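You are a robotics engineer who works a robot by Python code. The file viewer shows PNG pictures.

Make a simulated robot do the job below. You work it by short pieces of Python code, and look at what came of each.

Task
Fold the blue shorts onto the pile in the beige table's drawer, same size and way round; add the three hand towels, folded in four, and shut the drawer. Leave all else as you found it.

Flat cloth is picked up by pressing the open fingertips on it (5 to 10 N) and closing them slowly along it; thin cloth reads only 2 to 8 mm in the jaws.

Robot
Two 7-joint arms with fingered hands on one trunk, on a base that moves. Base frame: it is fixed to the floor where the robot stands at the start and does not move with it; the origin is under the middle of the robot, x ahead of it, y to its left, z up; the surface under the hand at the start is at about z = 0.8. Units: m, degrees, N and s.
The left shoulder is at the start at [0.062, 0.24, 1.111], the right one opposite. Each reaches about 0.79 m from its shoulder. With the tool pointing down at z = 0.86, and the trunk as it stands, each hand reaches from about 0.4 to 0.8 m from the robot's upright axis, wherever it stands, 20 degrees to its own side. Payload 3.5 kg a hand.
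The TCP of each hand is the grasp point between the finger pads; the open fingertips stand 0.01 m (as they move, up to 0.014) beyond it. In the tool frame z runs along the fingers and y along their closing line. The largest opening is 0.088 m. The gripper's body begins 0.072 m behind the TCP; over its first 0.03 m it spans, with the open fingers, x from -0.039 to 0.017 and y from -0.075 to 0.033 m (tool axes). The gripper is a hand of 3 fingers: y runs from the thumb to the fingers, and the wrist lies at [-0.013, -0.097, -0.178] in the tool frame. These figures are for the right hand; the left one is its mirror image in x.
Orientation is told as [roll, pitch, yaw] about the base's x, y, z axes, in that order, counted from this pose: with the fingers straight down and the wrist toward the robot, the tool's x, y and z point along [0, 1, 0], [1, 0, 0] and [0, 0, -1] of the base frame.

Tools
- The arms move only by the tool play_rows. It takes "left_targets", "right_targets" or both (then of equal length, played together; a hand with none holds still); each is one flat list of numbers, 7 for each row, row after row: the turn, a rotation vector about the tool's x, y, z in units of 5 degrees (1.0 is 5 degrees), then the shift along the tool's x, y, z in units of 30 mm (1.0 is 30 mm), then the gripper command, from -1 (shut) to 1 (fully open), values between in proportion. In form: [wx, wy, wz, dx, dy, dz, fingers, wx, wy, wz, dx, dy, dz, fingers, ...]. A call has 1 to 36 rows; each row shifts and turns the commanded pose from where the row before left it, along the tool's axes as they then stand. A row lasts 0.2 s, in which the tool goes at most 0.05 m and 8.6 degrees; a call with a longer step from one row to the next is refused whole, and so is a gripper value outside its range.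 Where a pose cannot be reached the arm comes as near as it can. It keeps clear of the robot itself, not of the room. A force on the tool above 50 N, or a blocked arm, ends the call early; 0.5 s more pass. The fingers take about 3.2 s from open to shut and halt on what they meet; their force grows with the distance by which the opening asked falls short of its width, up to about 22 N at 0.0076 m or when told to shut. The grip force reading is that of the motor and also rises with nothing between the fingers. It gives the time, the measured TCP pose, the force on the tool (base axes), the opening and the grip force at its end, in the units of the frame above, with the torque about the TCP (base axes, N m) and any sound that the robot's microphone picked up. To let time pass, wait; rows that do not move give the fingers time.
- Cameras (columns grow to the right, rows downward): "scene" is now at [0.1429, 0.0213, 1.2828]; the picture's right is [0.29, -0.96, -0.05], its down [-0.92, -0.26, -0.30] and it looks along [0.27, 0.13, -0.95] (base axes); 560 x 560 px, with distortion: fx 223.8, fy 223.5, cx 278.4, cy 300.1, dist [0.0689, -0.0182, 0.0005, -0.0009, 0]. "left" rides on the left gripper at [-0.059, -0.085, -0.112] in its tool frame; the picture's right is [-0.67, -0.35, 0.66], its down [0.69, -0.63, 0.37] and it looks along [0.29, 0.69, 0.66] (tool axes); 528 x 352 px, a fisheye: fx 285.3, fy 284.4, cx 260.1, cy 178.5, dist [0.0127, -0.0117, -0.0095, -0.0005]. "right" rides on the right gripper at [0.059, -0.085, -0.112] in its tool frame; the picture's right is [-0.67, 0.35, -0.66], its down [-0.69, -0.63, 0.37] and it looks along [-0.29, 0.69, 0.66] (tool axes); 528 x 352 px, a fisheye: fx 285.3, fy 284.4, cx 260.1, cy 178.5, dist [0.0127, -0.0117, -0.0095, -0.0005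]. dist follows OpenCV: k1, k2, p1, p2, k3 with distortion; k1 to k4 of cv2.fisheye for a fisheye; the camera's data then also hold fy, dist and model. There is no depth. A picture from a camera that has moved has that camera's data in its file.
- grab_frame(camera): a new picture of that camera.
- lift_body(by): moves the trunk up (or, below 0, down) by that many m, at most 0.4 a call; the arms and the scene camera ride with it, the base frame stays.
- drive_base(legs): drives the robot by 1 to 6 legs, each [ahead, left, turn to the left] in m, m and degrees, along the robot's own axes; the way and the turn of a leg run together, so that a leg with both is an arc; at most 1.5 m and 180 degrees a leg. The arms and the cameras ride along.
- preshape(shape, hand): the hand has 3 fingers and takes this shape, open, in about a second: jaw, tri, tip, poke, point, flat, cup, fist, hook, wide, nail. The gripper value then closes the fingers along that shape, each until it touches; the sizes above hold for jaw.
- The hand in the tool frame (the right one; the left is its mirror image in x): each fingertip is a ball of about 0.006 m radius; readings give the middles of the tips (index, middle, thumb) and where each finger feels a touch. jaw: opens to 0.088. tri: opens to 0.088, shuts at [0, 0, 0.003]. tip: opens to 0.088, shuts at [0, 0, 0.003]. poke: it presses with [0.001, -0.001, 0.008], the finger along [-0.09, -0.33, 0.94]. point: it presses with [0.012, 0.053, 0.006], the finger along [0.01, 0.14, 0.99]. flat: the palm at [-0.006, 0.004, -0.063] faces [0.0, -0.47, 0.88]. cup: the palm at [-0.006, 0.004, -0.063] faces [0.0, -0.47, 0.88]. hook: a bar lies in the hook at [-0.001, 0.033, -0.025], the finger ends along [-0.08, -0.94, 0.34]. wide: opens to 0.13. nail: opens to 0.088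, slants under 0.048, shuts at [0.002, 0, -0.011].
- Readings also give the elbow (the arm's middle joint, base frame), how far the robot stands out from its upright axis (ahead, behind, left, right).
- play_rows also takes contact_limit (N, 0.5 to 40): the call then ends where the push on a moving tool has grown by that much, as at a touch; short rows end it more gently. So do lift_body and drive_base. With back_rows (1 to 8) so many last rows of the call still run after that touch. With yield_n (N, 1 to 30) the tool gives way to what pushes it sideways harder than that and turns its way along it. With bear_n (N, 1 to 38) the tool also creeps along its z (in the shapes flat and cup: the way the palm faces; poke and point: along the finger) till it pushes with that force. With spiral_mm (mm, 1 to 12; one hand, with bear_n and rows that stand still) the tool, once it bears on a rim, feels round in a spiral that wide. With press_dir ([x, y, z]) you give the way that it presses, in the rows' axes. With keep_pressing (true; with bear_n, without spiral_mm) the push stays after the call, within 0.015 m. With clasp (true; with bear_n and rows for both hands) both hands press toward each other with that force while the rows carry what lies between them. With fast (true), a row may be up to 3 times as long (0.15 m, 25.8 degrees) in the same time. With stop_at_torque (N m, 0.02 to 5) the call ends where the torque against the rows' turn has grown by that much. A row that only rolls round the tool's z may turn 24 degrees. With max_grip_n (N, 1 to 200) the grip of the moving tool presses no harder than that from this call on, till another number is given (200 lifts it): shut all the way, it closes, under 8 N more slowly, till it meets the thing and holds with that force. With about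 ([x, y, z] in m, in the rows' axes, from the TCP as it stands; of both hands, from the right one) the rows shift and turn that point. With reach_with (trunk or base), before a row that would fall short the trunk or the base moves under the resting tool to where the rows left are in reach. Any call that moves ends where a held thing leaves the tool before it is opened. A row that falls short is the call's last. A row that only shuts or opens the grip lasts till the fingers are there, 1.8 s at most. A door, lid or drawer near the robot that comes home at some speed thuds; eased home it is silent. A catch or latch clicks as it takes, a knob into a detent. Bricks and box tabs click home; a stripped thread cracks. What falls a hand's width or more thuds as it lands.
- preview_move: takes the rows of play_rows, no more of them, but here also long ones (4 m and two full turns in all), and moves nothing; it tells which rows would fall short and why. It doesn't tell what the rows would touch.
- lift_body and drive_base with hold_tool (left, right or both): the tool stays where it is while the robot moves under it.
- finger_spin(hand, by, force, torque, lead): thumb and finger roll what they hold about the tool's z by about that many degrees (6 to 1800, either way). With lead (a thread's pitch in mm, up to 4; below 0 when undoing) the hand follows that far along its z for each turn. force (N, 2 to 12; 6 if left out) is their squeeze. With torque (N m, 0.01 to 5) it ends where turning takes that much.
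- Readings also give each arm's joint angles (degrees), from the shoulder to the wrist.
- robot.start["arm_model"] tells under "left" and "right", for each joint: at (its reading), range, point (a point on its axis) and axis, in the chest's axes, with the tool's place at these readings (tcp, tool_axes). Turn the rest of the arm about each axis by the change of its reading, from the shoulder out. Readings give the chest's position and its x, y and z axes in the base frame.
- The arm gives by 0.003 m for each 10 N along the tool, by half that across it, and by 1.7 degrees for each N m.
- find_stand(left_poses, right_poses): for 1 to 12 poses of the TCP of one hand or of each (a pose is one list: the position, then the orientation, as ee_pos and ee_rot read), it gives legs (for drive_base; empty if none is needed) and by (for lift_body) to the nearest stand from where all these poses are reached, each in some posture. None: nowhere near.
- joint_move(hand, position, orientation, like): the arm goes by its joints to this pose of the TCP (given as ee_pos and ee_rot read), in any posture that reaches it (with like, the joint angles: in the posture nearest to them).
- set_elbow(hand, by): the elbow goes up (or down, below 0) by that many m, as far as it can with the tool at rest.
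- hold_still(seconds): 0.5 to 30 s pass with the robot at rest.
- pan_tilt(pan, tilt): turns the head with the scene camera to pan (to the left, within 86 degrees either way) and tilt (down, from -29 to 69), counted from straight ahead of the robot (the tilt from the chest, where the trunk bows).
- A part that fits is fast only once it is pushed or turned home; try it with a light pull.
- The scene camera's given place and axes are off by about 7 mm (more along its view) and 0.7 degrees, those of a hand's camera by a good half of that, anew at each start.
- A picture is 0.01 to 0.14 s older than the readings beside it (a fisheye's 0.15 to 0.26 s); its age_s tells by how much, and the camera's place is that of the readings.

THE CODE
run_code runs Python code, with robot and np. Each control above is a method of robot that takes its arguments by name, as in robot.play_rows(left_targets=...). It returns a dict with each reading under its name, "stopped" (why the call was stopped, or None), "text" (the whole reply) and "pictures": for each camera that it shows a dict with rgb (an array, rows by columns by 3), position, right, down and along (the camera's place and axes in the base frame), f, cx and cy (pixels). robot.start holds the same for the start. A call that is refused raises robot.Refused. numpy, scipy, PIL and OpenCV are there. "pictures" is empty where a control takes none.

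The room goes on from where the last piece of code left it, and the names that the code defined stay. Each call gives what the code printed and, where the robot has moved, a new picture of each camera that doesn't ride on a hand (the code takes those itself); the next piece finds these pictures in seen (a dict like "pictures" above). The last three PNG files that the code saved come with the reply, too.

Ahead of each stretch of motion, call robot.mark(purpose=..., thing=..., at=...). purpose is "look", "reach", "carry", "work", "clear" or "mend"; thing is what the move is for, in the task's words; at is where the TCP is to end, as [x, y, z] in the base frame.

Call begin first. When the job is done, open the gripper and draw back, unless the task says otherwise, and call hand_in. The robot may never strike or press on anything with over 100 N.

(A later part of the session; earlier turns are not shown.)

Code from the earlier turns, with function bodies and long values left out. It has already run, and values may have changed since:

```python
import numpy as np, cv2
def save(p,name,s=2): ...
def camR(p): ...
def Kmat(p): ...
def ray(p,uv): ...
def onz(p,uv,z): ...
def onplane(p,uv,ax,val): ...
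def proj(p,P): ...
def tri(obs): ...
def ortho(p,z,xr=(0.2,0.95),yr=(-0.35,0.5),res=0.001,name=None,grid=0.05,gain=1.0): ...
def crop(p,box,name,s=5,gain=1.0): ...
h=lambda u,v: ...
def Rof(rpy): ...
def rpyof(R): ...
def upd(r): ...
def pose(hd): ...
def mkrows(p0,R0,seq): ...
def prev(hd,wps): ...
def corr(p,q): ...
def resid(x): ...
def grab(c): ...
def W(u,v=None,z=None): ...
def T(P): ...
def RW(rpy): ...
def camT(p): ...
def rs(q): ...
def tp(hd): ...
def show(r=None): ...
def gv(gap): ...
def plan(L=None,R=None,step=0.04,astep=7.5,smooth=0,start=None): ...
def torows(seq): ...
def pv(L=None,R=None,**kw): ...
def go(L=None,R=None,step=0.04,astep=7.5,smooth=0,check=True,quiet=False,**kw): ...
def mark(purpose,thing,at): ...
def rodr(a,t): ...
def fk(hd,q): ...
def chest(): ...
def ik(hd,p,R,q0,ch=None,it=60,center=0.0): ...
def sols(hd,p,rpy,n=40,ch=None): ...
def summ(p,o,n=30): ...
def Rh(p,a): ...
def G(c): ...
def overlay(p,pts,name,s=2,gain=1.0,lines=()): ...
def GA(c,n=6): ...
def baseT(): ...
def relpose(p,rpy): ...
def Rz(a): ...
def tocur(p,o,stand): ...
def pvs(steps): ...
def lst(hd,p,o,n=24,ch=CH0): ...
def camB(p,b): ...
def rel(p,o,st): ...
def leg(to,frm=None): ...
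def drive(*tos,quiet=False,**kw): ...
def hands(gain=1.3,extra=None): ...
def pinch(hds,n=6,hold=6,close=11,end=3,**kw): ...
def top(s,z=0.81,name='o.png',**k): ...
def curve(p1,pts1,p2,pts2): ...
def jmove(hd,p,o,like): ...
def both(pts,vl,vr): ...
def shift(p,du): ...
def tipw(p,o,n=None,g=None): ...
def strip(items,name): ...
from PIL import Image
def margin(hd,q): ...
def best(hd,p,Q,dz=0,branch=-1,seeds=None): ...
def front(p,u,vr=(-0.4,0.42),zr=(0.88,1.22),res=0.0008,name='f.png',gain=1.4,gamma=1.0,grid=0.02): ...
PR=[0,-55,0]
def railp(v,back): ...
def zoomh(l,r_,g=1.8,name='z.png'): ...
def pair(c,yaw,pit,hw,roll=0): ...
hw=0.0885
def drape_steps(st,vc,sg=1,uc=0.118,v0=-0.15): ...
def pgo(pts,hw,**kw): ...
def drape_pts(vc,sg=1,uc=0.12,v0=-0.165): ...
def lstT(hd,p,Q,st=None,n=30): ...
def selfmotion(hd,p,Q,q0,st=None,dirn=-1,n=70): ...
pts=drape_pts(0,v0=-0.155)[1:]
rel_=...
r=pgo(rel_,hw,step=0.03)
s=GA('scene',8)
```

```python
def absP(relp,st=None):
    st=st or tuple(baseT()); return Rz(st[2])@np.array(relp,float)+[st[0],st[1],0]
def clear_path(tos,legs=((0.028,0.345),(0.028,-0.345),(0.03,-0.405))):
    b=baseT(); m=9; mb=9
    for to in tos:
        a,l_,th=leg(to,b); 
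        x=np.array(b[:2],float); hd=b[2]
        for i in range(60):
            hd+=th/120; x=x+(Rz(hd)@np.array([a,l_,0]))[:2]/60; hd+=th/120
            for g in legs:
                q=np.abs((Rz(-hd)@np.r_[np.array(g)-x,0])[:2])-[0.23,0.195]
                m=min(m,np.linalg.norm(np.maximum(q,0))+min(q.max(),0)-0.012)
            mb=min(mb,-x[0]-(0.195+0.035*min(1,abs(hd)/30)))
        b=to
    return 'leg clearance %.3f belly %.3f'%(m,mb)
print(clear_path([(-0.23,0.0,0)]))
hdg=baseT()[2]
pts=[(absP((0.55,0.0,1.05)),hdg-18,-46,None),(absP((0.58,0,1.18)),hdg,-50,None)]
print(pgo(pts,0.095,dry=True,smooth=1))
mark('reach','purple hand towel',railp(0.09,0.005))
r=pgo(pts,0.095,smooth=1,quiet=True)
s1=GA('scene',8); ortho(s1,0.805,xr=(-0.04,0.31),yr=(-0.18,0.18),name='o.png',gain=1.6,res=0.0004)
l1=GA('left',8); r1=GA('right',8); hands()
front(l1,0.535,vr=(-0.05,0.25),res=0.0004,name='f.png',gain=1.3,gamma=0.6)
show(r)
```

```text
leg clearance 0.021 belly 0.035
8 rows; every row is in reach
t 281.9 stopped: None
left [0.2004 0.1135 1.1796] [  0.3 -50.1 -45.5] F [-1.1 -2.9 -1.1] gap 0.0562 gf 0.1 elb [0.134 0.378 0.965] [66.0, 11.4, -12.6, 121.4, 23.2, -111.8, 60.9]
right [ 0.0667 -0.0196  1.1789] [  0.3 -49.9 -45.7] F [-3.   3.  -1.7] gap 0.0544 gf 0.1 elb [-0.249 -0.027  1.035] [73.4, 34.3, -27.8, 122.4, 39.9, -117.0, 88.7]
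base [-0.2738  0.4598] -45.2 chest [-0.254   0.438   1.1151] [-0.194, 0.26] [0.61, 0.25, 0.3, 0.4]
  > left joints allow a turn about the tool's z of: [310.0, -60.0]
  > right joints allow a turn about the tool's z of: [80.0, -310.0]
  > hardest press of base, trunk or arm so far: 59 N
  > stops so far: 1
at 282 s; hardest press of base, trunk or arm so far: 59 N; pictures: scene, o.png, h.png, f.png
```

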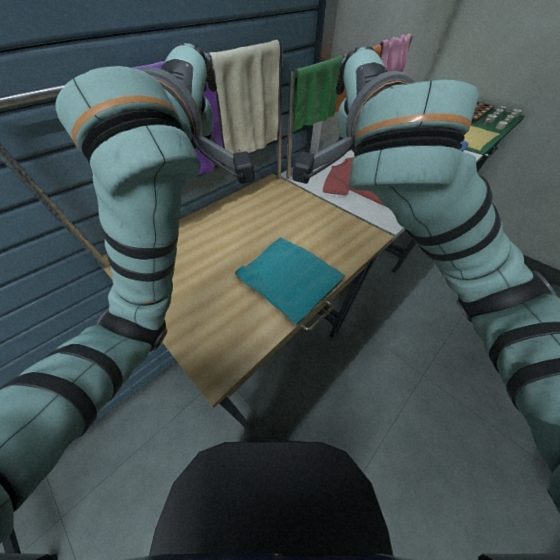

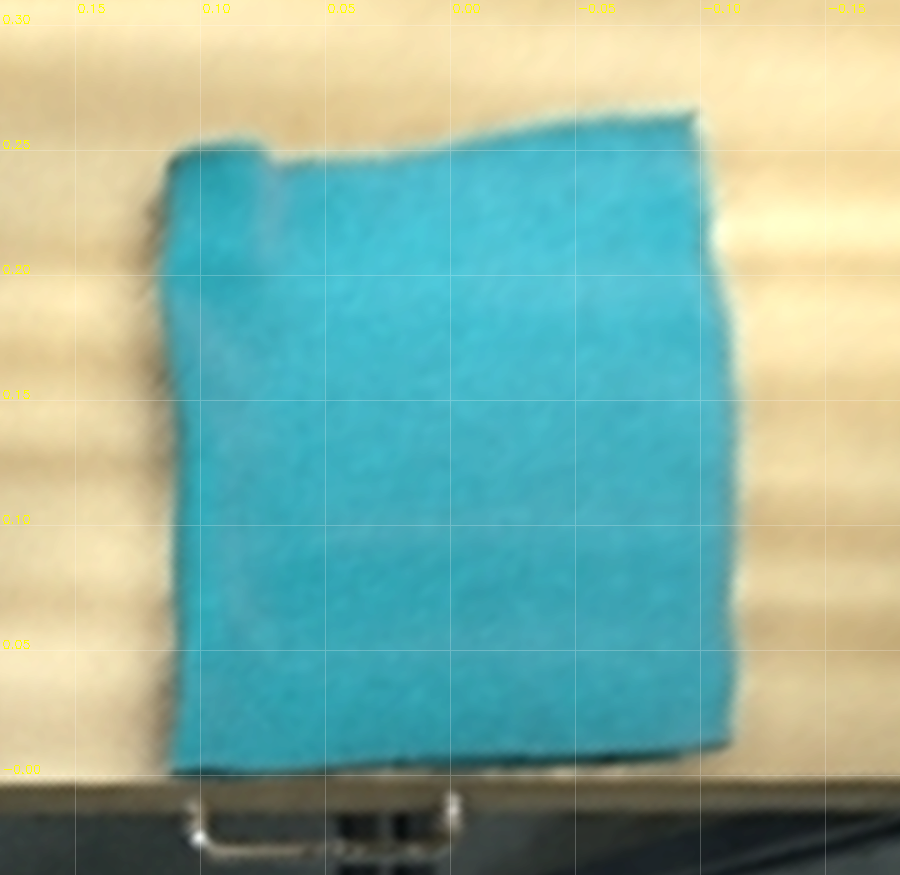

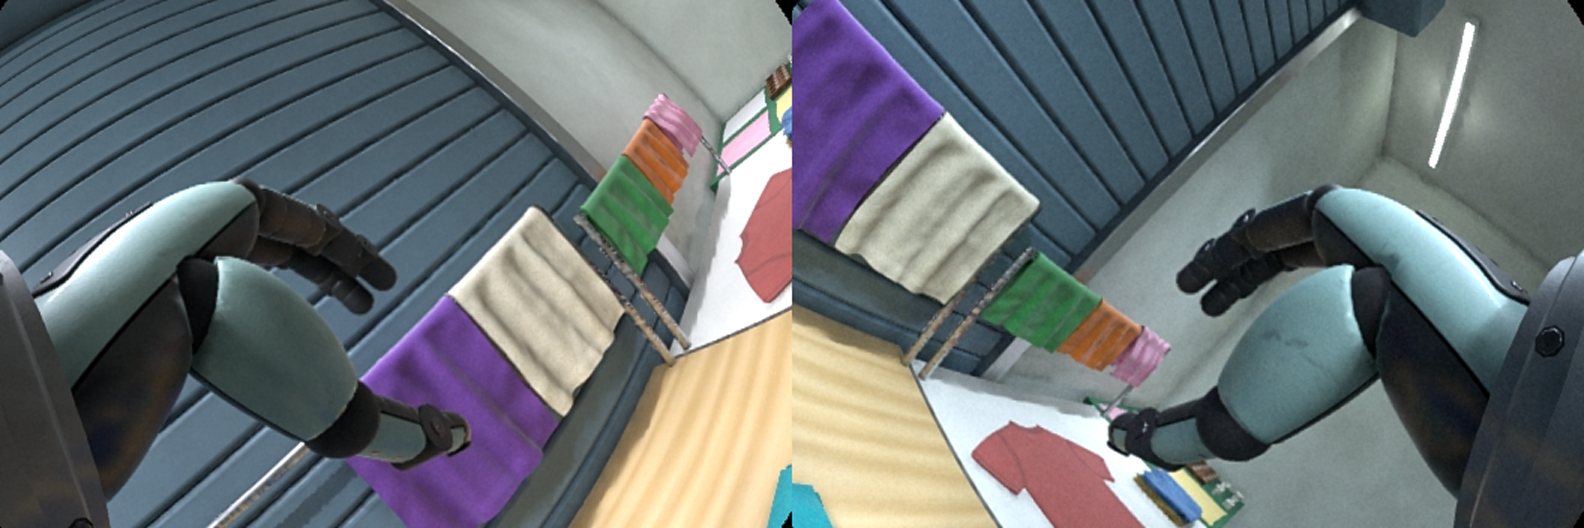

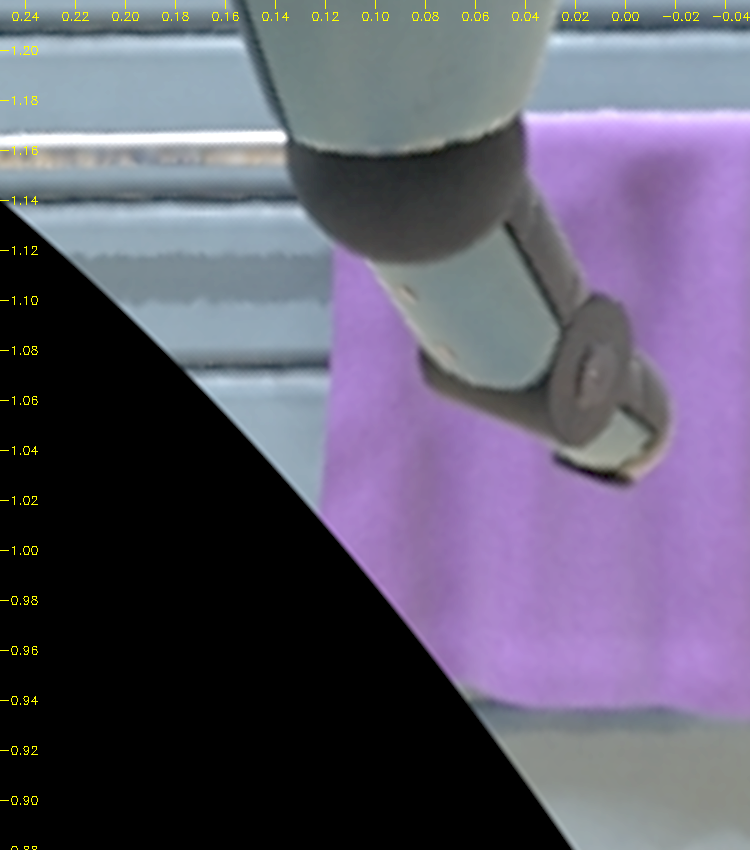

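```python
front(s,0.535,vr=(-0.02,0.22),res=0.0004,name='f.png',gain=1.5,gamma=0.7)
crop(s,(100,55,200,200),'c.png',7,2.2)
print(clear_path([(-0.23,0.0,0)]),clear_path([(-0.30,0.25,-22),(-0.232,0.0,0)]))
```

```text
leg clearance 0.021 belly 0.035 leg clearance 0.028 belly 0.037
at 282 s; hardest press of base, trunk or arm so far: 59 N; pictures: f.png, c.png
```

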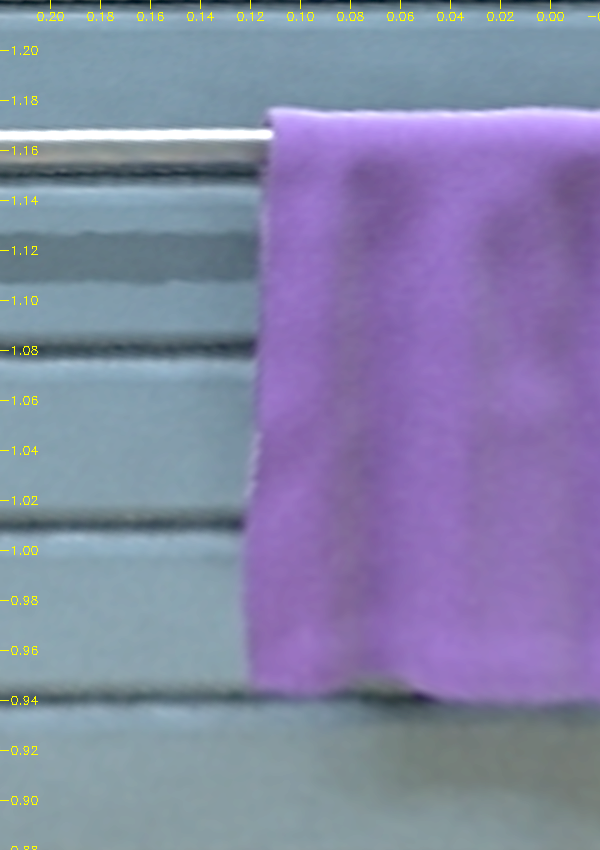

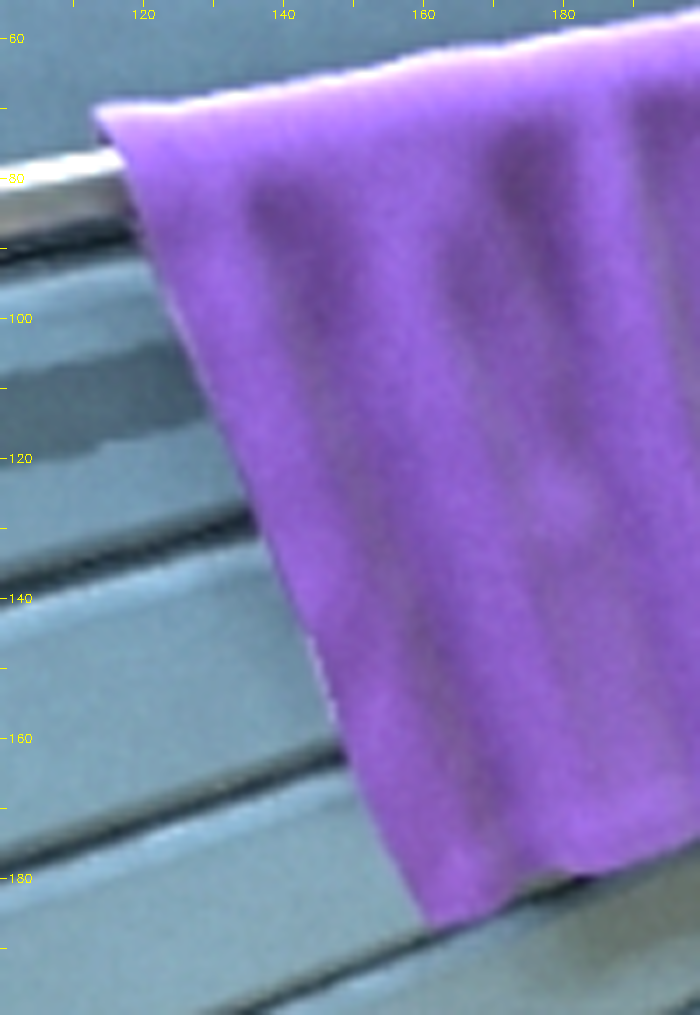

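```python
r=drive([-0.30,0.25,-22],[-0.23,0.0,0])
l=GA('left',8); r_=GA('right',8); s=GA('scene',8)
def fr3(vr,u=0.52):
    ims=[front(p,u,vr=vr,zr=(0.92,1.21),res=0.0006,name=None,gain=1.2,gamma=0.7) for p in(l,s,r_)]
    Image.fromarray(np.concatenate(ims,1)).save('f.png')
fr3((-0.16,0.16)); hands()
```

```text
[[0.095, -0.1906, 23.2], [0.1171, -0.2335, 22.0]] dt 3.7
t 285.6 stopped: None
left [0.3522 0.0958 1.1797] [  0.3 -50.1   0. ] F [ 0.4 -1.6 -1.4] gap 0.0562 gf 0.0 elb [0.116 0.233 0.965] [66.0, 11.4, -12.5, 121.5, 23.3, -111.9, 60.9]
right [ 0.3535 -0.0931  1.1791] [  0.3 -49.9  -0.3] F [-5.8 -2.2 -1.5] gap 0.0544 gf 0.0 elb [ 0.138 -0.323  1.035] [73.5, 34.3, -27.8, 122.4, 40.0, -117.1, 88.7]
base [-0.2216  0.0039] 0.5 chest [-0.1975 -0.0009  1.1151] [-0.194, 0.261] [0.61, 0.25, 0.3, 0.4]
  > hardest press of base, trunk or arm so far: 59 N
  > stops so far: 1
at 286 s; hardest press of base, trunk or arm so far: 59 N; pictures: scene, f.png, h.png
```

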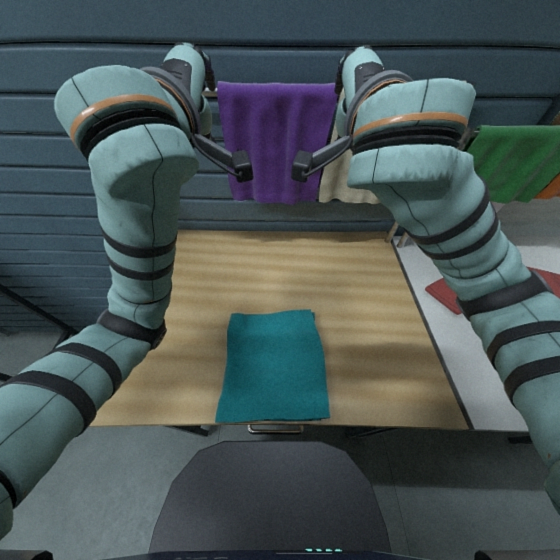

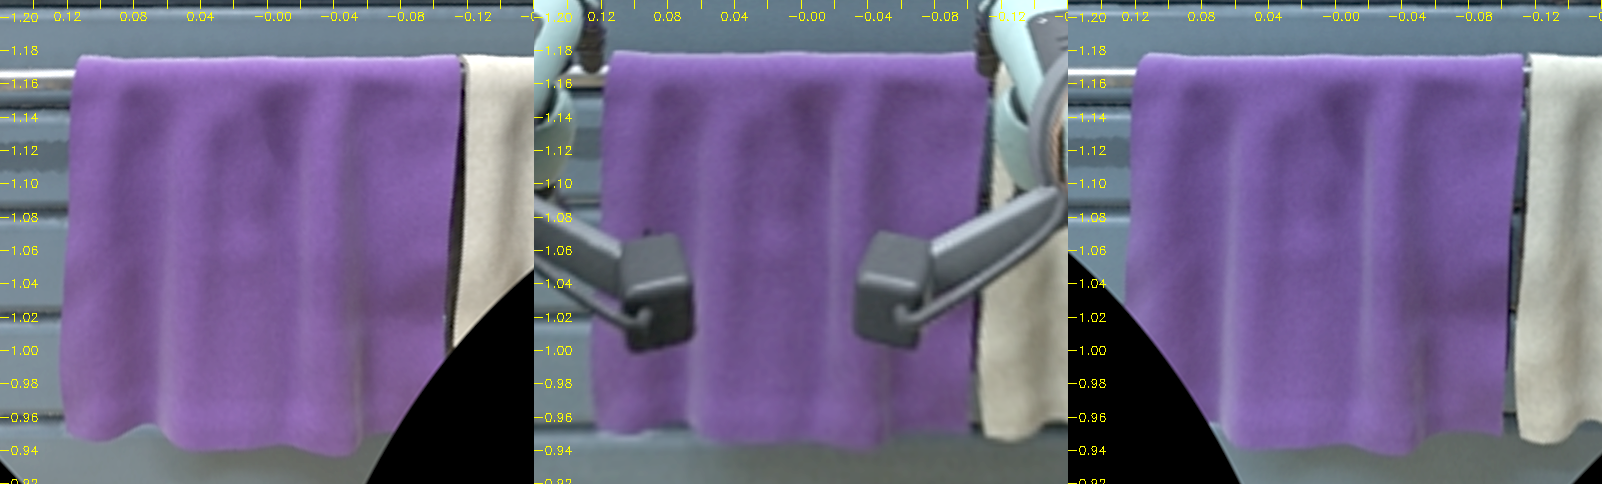

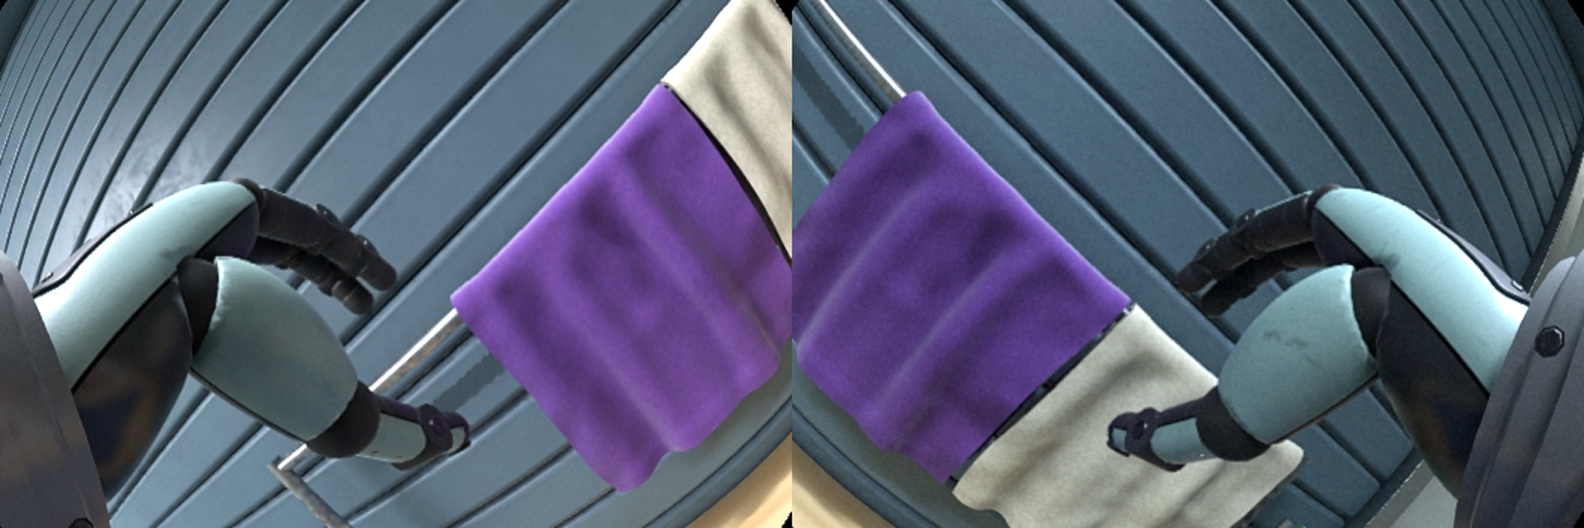

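```python
print('front edge',onz(s,[(150,425.5),(400,428.5),(460,429.5)],0.8))
overlay(l,[[0.5263,0.3592,1.1754],[0.5265,0.115,1.177],[0.5265,-0.114,1.177]],'ol.png',2.5,1.4,lines=[([0.519,0.35,1.1685],[0.519,0.12,1.1685]),([0.5265,0.36,0.8],[0.5265,0.36,1.175])])
overlay(r_,[[0.5263,-0.3592,1.1754],[0.5265,0.115,1.177],[0.5265,-0.114,1.177]],'or.png',2.5,1.4,lines=[([0.519,0.35,1.1685],[0.519,0.12,1.1685])])
overlay(s,[[0.5263,-0.3592,0.8]],'os.png',2,1.4,lines=[([0,-0.37,0.8],[0,0.37,0.8]),([0,-0.37,0.8],[0.58,-0.37,0.8]),([0.58,-0.37,0.8],[0.58,0.37,0.8]),([0.519,0.2,1.1685],[0.519,0.12,1.1685])])
```

```text
front edge [[-0.005   0.2393  0.8   ]
 [-0.0049 -0.2407  0.8   ]
 [-0.0025 -0.3524  0.8   ]]
at 286 s; hardest press of base, trunk or arm so far: 59 N; pictures: ol.png, or.png, os.png
```

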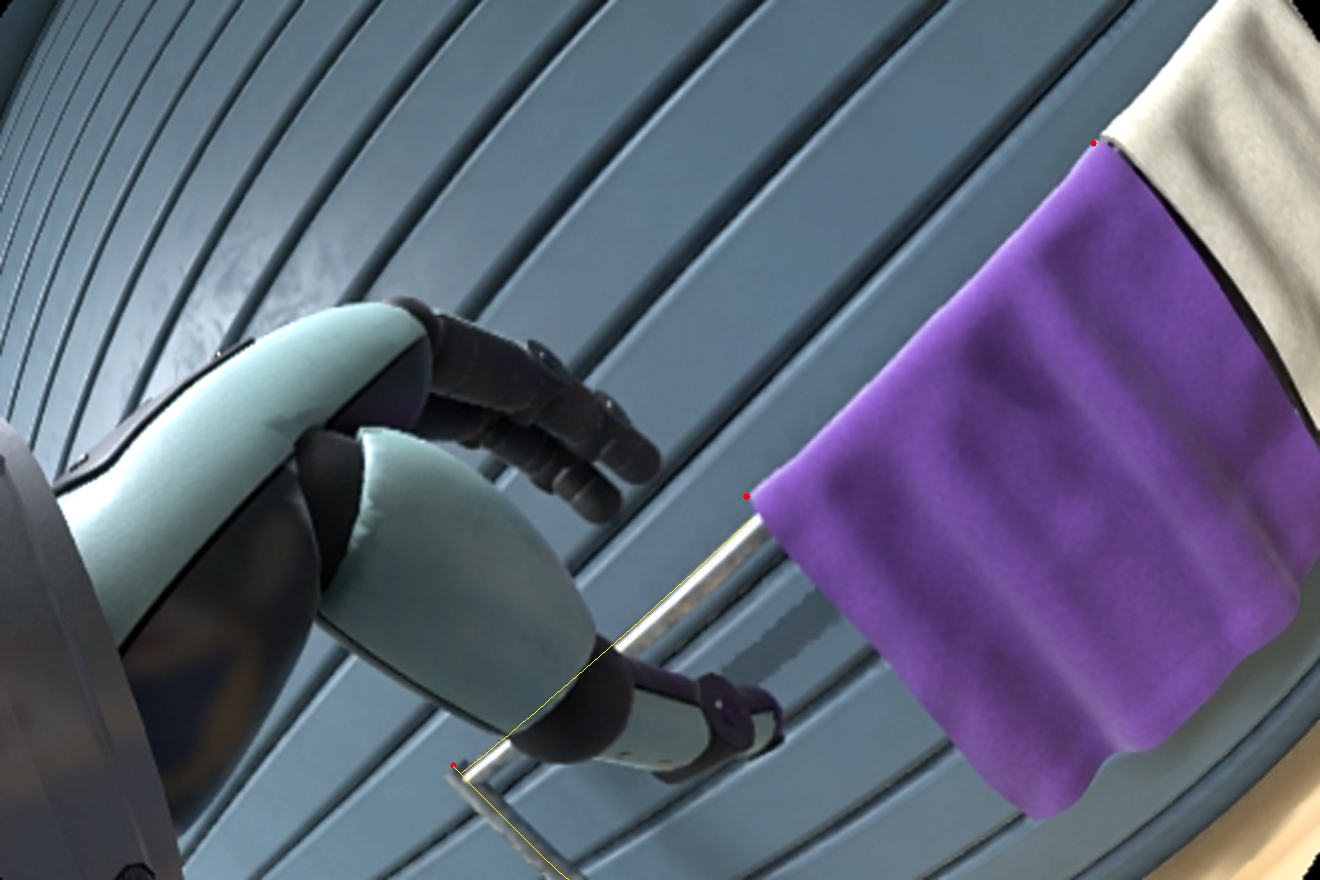

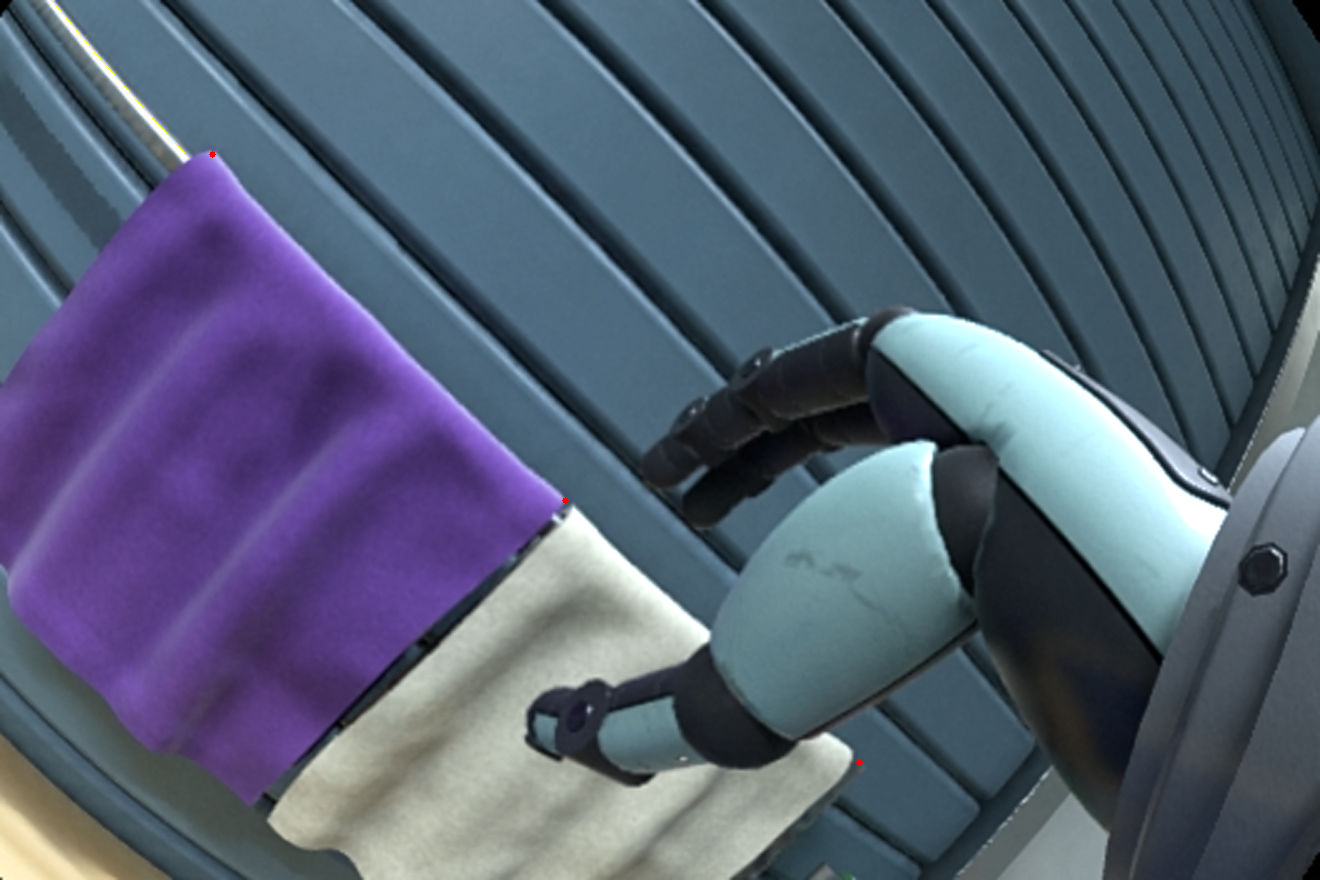

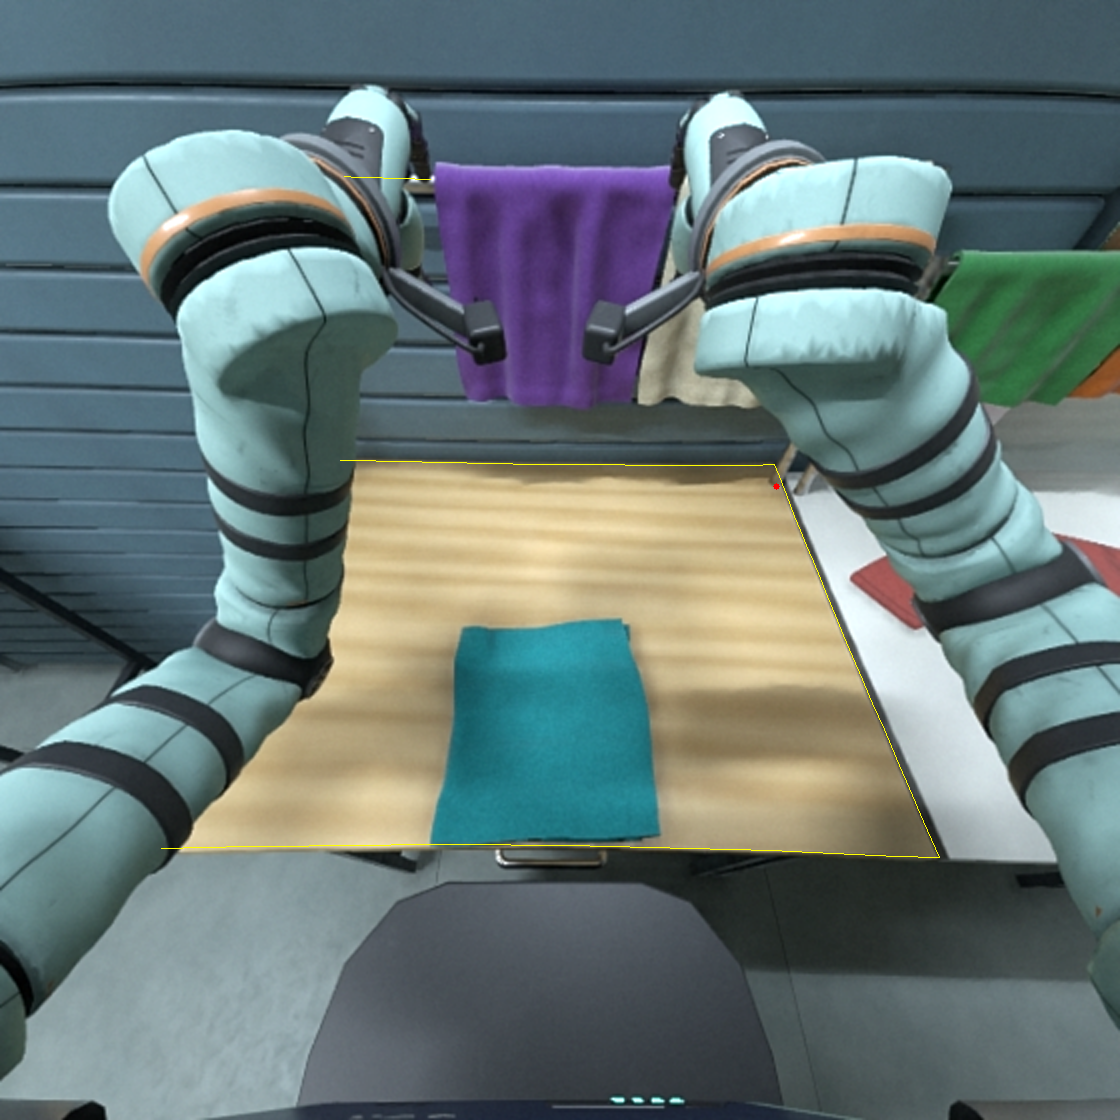

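```python
RC=np.array([0.526,0,1.1638])
def rail_reach(vl,vr,name,back=0.004):
    L1=[(railp(vl,0.06),PR,gv(0.056)),(railp(vl,0.03),PR,None,2),(railp(vl,back),PR,None,3)]
    R1=[(railp(vr,0.06),PR,gv(0.056)),(railp(vr,0.03),PR,None,2),(railp(vr,back),PR,None,3)]
    mark('reach',name,railp(vl,back))
    return go(L=L1,R=R1,smooth=1,quiet=True)
def rail_pinch(vl,vr,name):
    r=go(L=[(None,None,-1,6)],R=[(None,None,-1,6)],check=False)
    hands(); Image.open('h.png').save('h0.png')
    mark('carry',name,railp(vl,0.03))
    return go(L=[(railp(vl,0.018),PR,-1,4),(railp(vl,0.034),PR,-1,5)],R=[(railp(vr,0.018),PR,-1,4),(railp(vr,0.034),PR,-1,5)],check=False)
vl,vr=0.093,-0.092
r=rail_reach(vl,vr,'purple hand towel'); show(r)
r=rail_pinch(vl,vr,'purple hand towel')
l,r_=hands()
```

```text
t 288.4 stopped: None
left [0.523  0.0937 1.166 ] [ -0.2 -54.8   0.3] F [ 0.4 -3.   0.4] gap 0.0562 gf 0.0 elb [0.143 0.261 1.025] [75.9, 20.8, -20.4, 81.3, 7.9, -67.0, 61.0]
right [ 0.5228 -0.0917  1.1665] [  0.2 -54.9  -0.1] F [-4.5 -1.4 -1.3] gap 0.0544 gf 0.1 elb [ 0.152 -0.31   1.078] [82.7, 35.5, -40.4, 83.1, 16.9, -70.4, 81.3]
base [-0.2216  0.004 ] 0.5 chest [-0.1967 -0.0008  1.1151] [-0.194, 0.261] [0.78, 0.25, 0.33, 0.39]
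  > left joints allow a turn about the tool's z of: [120.0, -90.0]
  > right joints allow a turn about the tool's z of: [100.0, -50.0]
  > hardest press of base, trunk or arm so far: 59 N
  > stops so far: 1
t 292.0 stopped: None
left [0.5181 0.0938 1.1705] [ -0.4 -55.1   0.4] F [-4.2 -2.2  4. ] gap 0.0015 gf 21.4 elb [0.143 0.261 1.026] [76.1, 20.8, -20.4, 80.9, 7.9, -66.7, 61.1]
right [ 0.5182 -0.0911  1.1705] [  0.2 -55.2  -0.1] F [-8.9 -2.2  4.1] gap 0.0022 gf 22.8 elb [ 0.152 -0.309  1.078] [82.9, 35.4, -40.5, 82.7, 16.8, -70.1, 81.3]
base [-0.2217  0.004 ] 0.5 chest [-0.2022 -0.0006  1.1153] [-0.194, 0.261] [0.76, 0.25, 0.33, 0.39]
  > left_mean force: [-1.2, -2.47, 2.26]
  > right_mean force: [-5.6, -1.08, 1.31]
  > left joints allow a turn about the tool's z of: [120.0, -90.0]
  > right joints allow a turn about the tool's z of: [100.0, -50.0]
  > hardest press of base, trunk or arm so far: 59 N
  > stops so far: 1
t 294.3 stopped: None
left [0.5029 0.0935 1.179 ] [  0.5 -55.   -0.3] F [ 0.9 -2.8 -1.4] gap 0.0015 gf 22.0 elb [0.141 0.262 1.021] [75.1, 20.6, -19.0, 86.7, 10.3, -72.3, 59.9]
right [ 0.5032 -0.0927  1.1791] [  0.2 -54.9  -0.1] F [-4.1 -1.1  0. ] gap 0.0 gf 22.1 elb [ 0.15  -0.317  1.077] [82.0, 36.4, -38.3, 88.5, 19.8, -75.5, 80.8]
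base [-0.2217  0.004 ] 0.5 chest [-0.1968 -0.0007  1.1151] [-0.194, 0.261] [0.75, 0.25, 0.33, 0.39]
  > left joints allow a turn about the tool's z of: [130.0, -80.0]
  > right joints allow a turn about the tool's z of: [100.0, -60.0]
  > hardest press of base, trunk or arm so far: 59 N
  > stops so far: 1
at 294 s; hardest press of base, trunk or arm so far: 59 N; pictures: scene, h0.png, h.png
```

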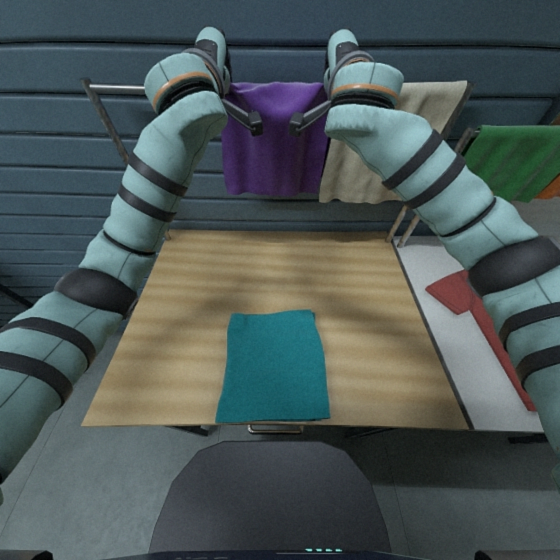

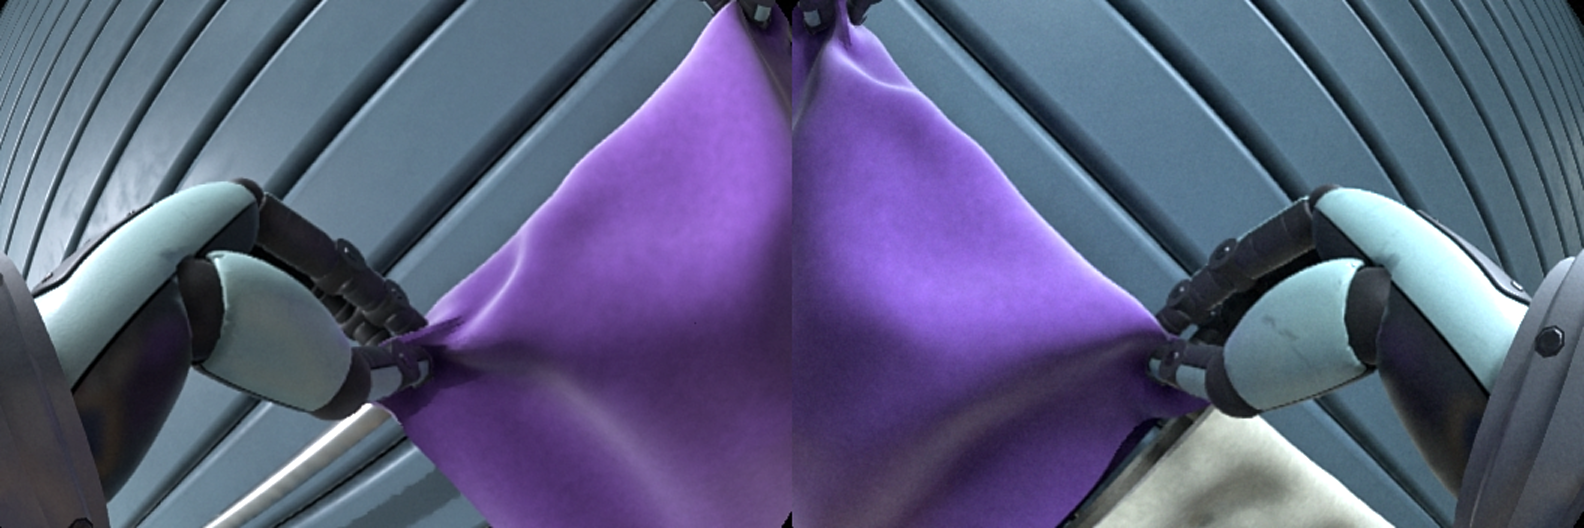

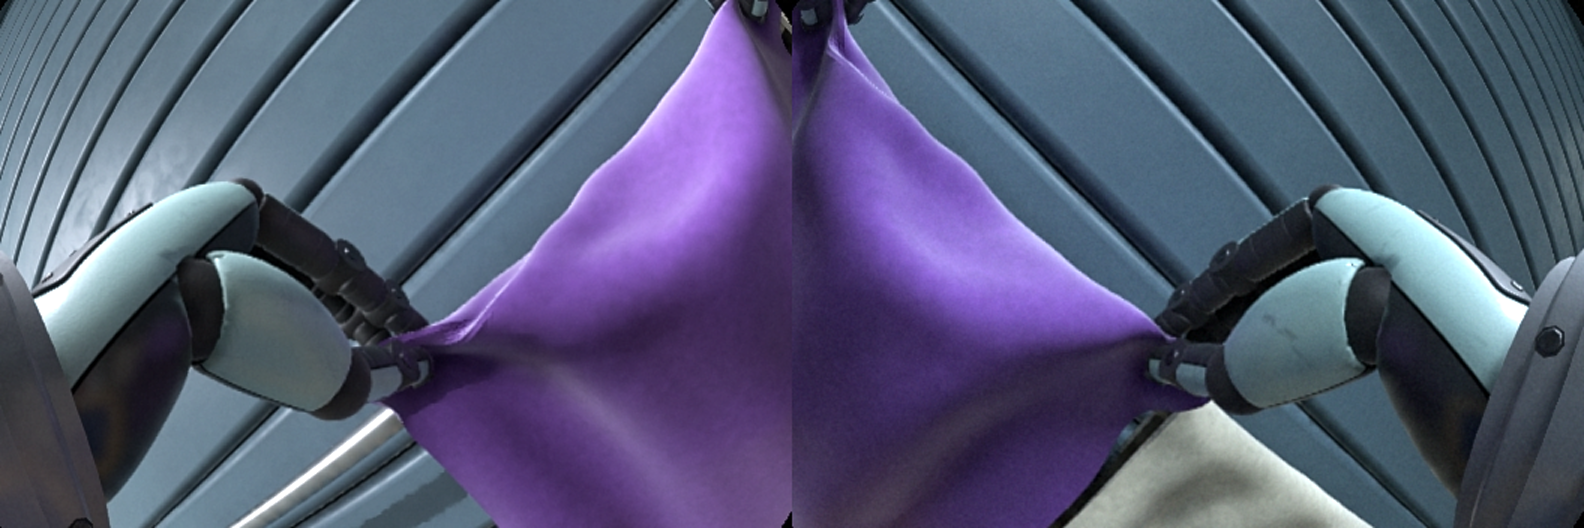

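```python
def pvv(segs,hw,maxrows=36):
    """segs: list of (stand, centre, yaw, pitch, n); preview in the robot's own frame"""
    b=tuple(baseT()); pl,Ql=tp('left'); pr,_=tp('right'); d=pl-pr
    y0=np.degrees(np.arctan2(-d[0],d[1])); p0=rpyof(Rz(-y0)@Ql)[1]; c0=(pl+pr)/2
    seq={'left':[tp('left')+(1,)],'right':[tp('right')+(1,)]}
    for st,c,y,p,n in segs:
        c=tocur(c,[0,0,0],st)[0]; y=y-st[2]+b[2]
        for j in range(1,n+1):
            f=j/n; a,bb=pair(c0*(1-f)+c*f,y0+(y-y0)*f,p0+(p-p0)*f,hw); seq['left'].append(a+(1,)); seq['right'].append(bb+(1,))
        c0,y0,p0=c,y,p
    r=robot.preview_move(**torows(seq))
    return '%d rows; '%(len(seq['left'])-1)+' | '.join(l for l in r['text'].split('\n') if 'fingertips at' not in l)
hw=0.095; cur=tuple(baseT()); st=(-0.277,0.205,-45); vc=-0.245
print(clear_path([st]))
lift=[((0.49,0,1.22),0,-52,-1),((0.465,0,1.30),0,-45,-1),((0.43,0,1.36),0,-45,-1),((0.385,0,1.34),0,-45,-1),((0.385,-0.03,1.13),-12,-42,-1)]
dp=drape_pts(vc,v0=-0.145,uc=0.127)
segs=[(cur,c,y,p,n) for (c,y,p,g),n in zip(lift,(1,2,2,1,5))]+[(st,)+dp[0][:3]+(7,)]+[(st,)+a[:3]+(n,) for a,n in zip(dp[1:],(1,2,3,3,2))]+[(st,(0.127,vc+0.122,0.87),-89,-44,2)]
print(pvv(segs,hw))
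```

```text
leg clearance 0.108 belly 0.029
31 rows; every row is in reach
at 295 s; hardest press of base, trunk or arm so far: 59 N; pictures: scene
```

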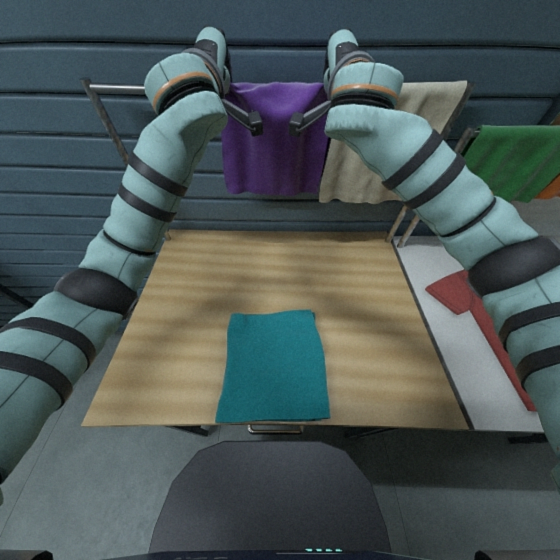

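```python
mark('carry','purple hand towel',[0.22,-0.14,0.82])
r=pgo([a+((n,) if n else ()) for a,n in zip(lift,(3,5,4,3,0))],hw,step=0.03,smooth=1)
s=GA('scene',3); Image.fromarray(s['rgb']).resize((840,840),Image.LANCZOS).save('s.png')
l,r_=hands()
```

```text
t 299.9 stopped: None
left [0.4047 0.0631 1.13  ] [ -0.1 -41.9 -12.2] F [ 0.  -2.1  0.5] gap 0.0011 gf 22.0 elb [0.118 0.257 0.97 ] [65.5, 16.0, -13.3, 108.6, 33.8, -95.3, 54.3]
right [ 0.3653 -0.1224  1.1302] [ -0.2 -42.1 -11.8] F [-3.8 -1.2 -0.1] gap 0.0 gf 22.1 elb [ 0.137 -0.328  1.036] [73.3, 35.7, -33.1, 118.6, 47.3, -132.3, 104.2]
base [-0.2216  0.004 ] 0.5 chest [-0.1975 -0.0006  1.1157] [-0.194, 0.261] [0.65, 0.25, 0.32, 0.4]
  > left joints allow a turn about the tool's z of: [280.0, -60.0]
  > right joints allow a turn about the tool's z of: [80.0, -320.0]
  > hardest press of base, trunk or arm so far: 59 N
  > stops so far: 1
at 301 s; hardest press of base, trunk or arm so far: 59 N; pictures: scene, s.png, h.png
```

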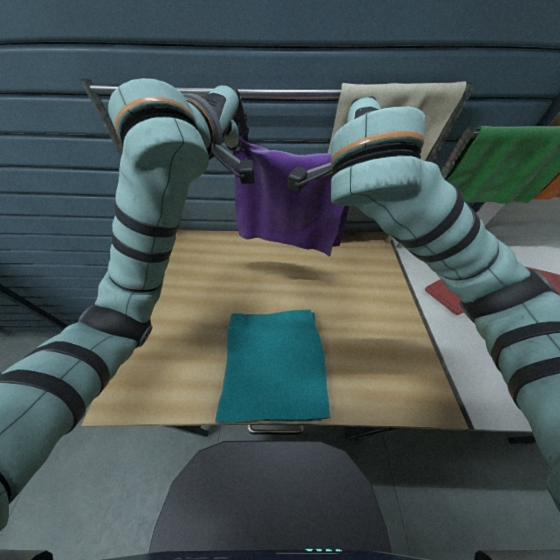

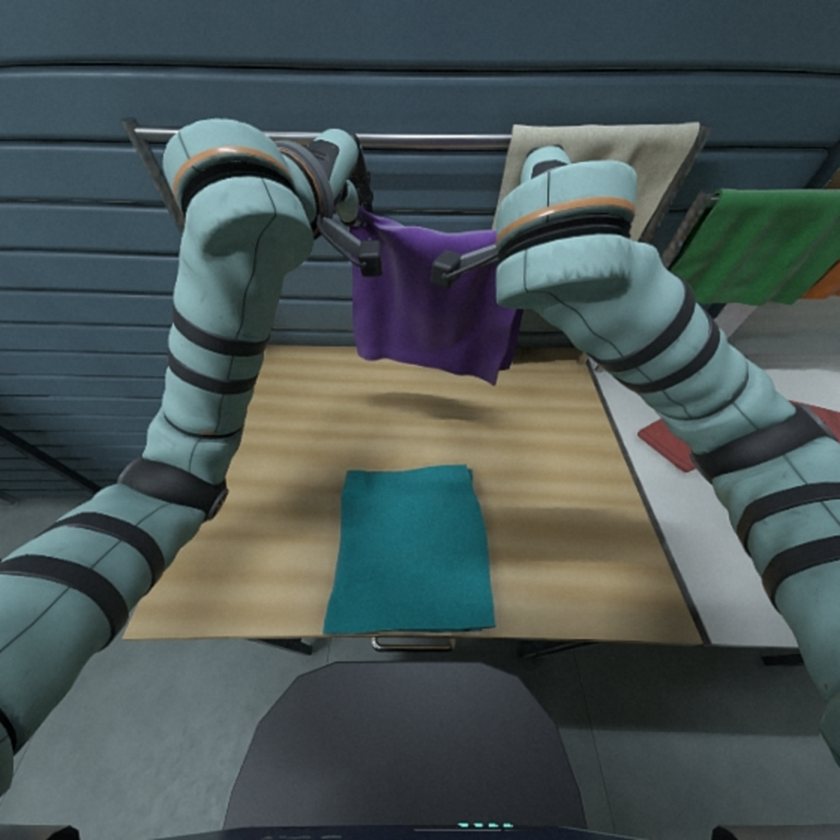

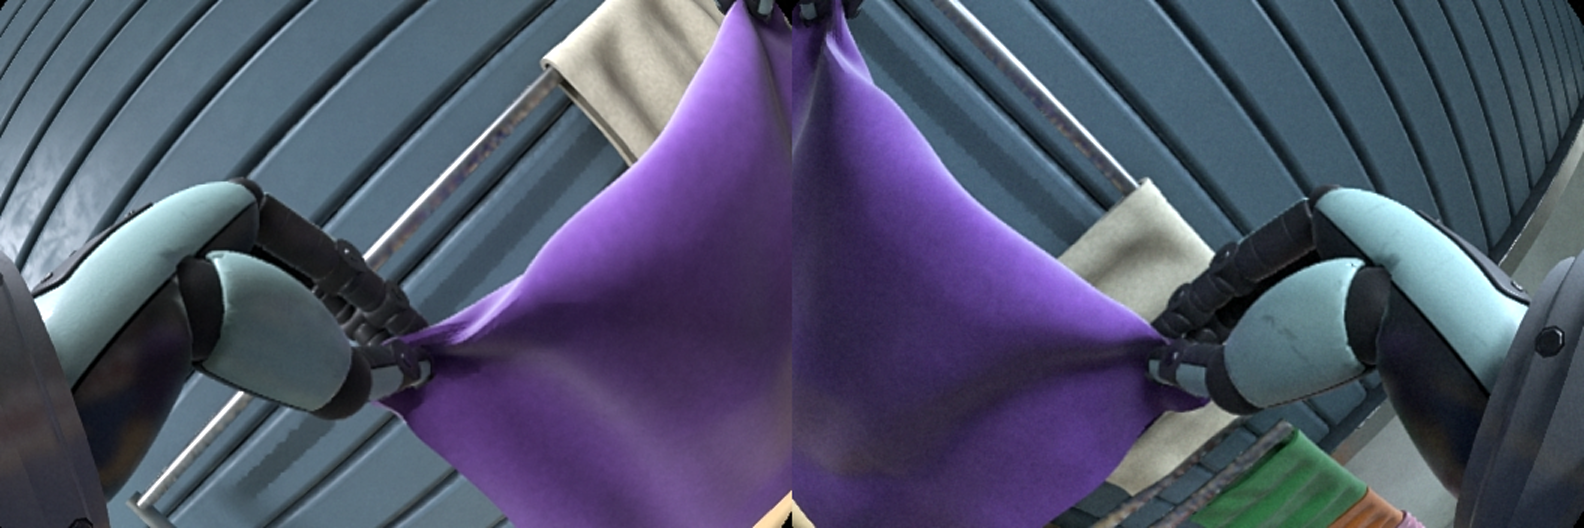

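```python
r=drive([-0.277,0.205,-45],quiet=True)
hw=0.0995
dp=drape_pts(vc,v0=-0.145,uc=0.127)
print(baseT(),pgo(dp,hw,dry=True,step=0.025))
r=pgo(dp[:1],hw,step=0.025)
s=GA('scene',3); crop(s,(260,130,440,290),'c.png',6,1.8)
l,r_=hands()
print(pgo(dp[1:],hw,dry=True,step=0.022,smooth=1))
```

```text
[ -0.2818   0.2032 -45.2   ] 27 rows; every row is in reach
t 306.9 stopped: None
left [ 0.2264 -0.3905  1.0599] [  0.  -41.9 -89.7] F [-1.2 -0.8  0.2] gap 0.0007 gf 21.7 elb [0.125 0.065 1.08 ] [89.0, 11.6, -20.5, 34.6, 83.6, -37.1, -26.9]
right [ 0.0276 -0.3905  1.0603] [  0.3 -42.  -90.3] F [-2.  -0.5 -0.8] gap 0.0 gf 22.1 elb [-0.234 -0.255  0.995] [69.0, 25.8, -34.1, 96.4, 30.7, -146.7, 120.1]
base [-0.2819  0.203 ] -45.2 chest [-0.2591  0.1801  1.1151] [-0.194, 0.26] [0.8, 0.25, 0.3, 0.36]
  > left joints allow a turn about the tool's z of: [0.0, 0.0]
  > right joints allow a turn about the tool's z of: [70.0, -340.0]
  > hardest press of base, trunk or arm so far: 59 N
  > stops so far: 1
19 rows; every row is in reach
at 308 s; hardest press of base, trunk or arm so far: 59 N; pictures: scene, c.png, h.png
```

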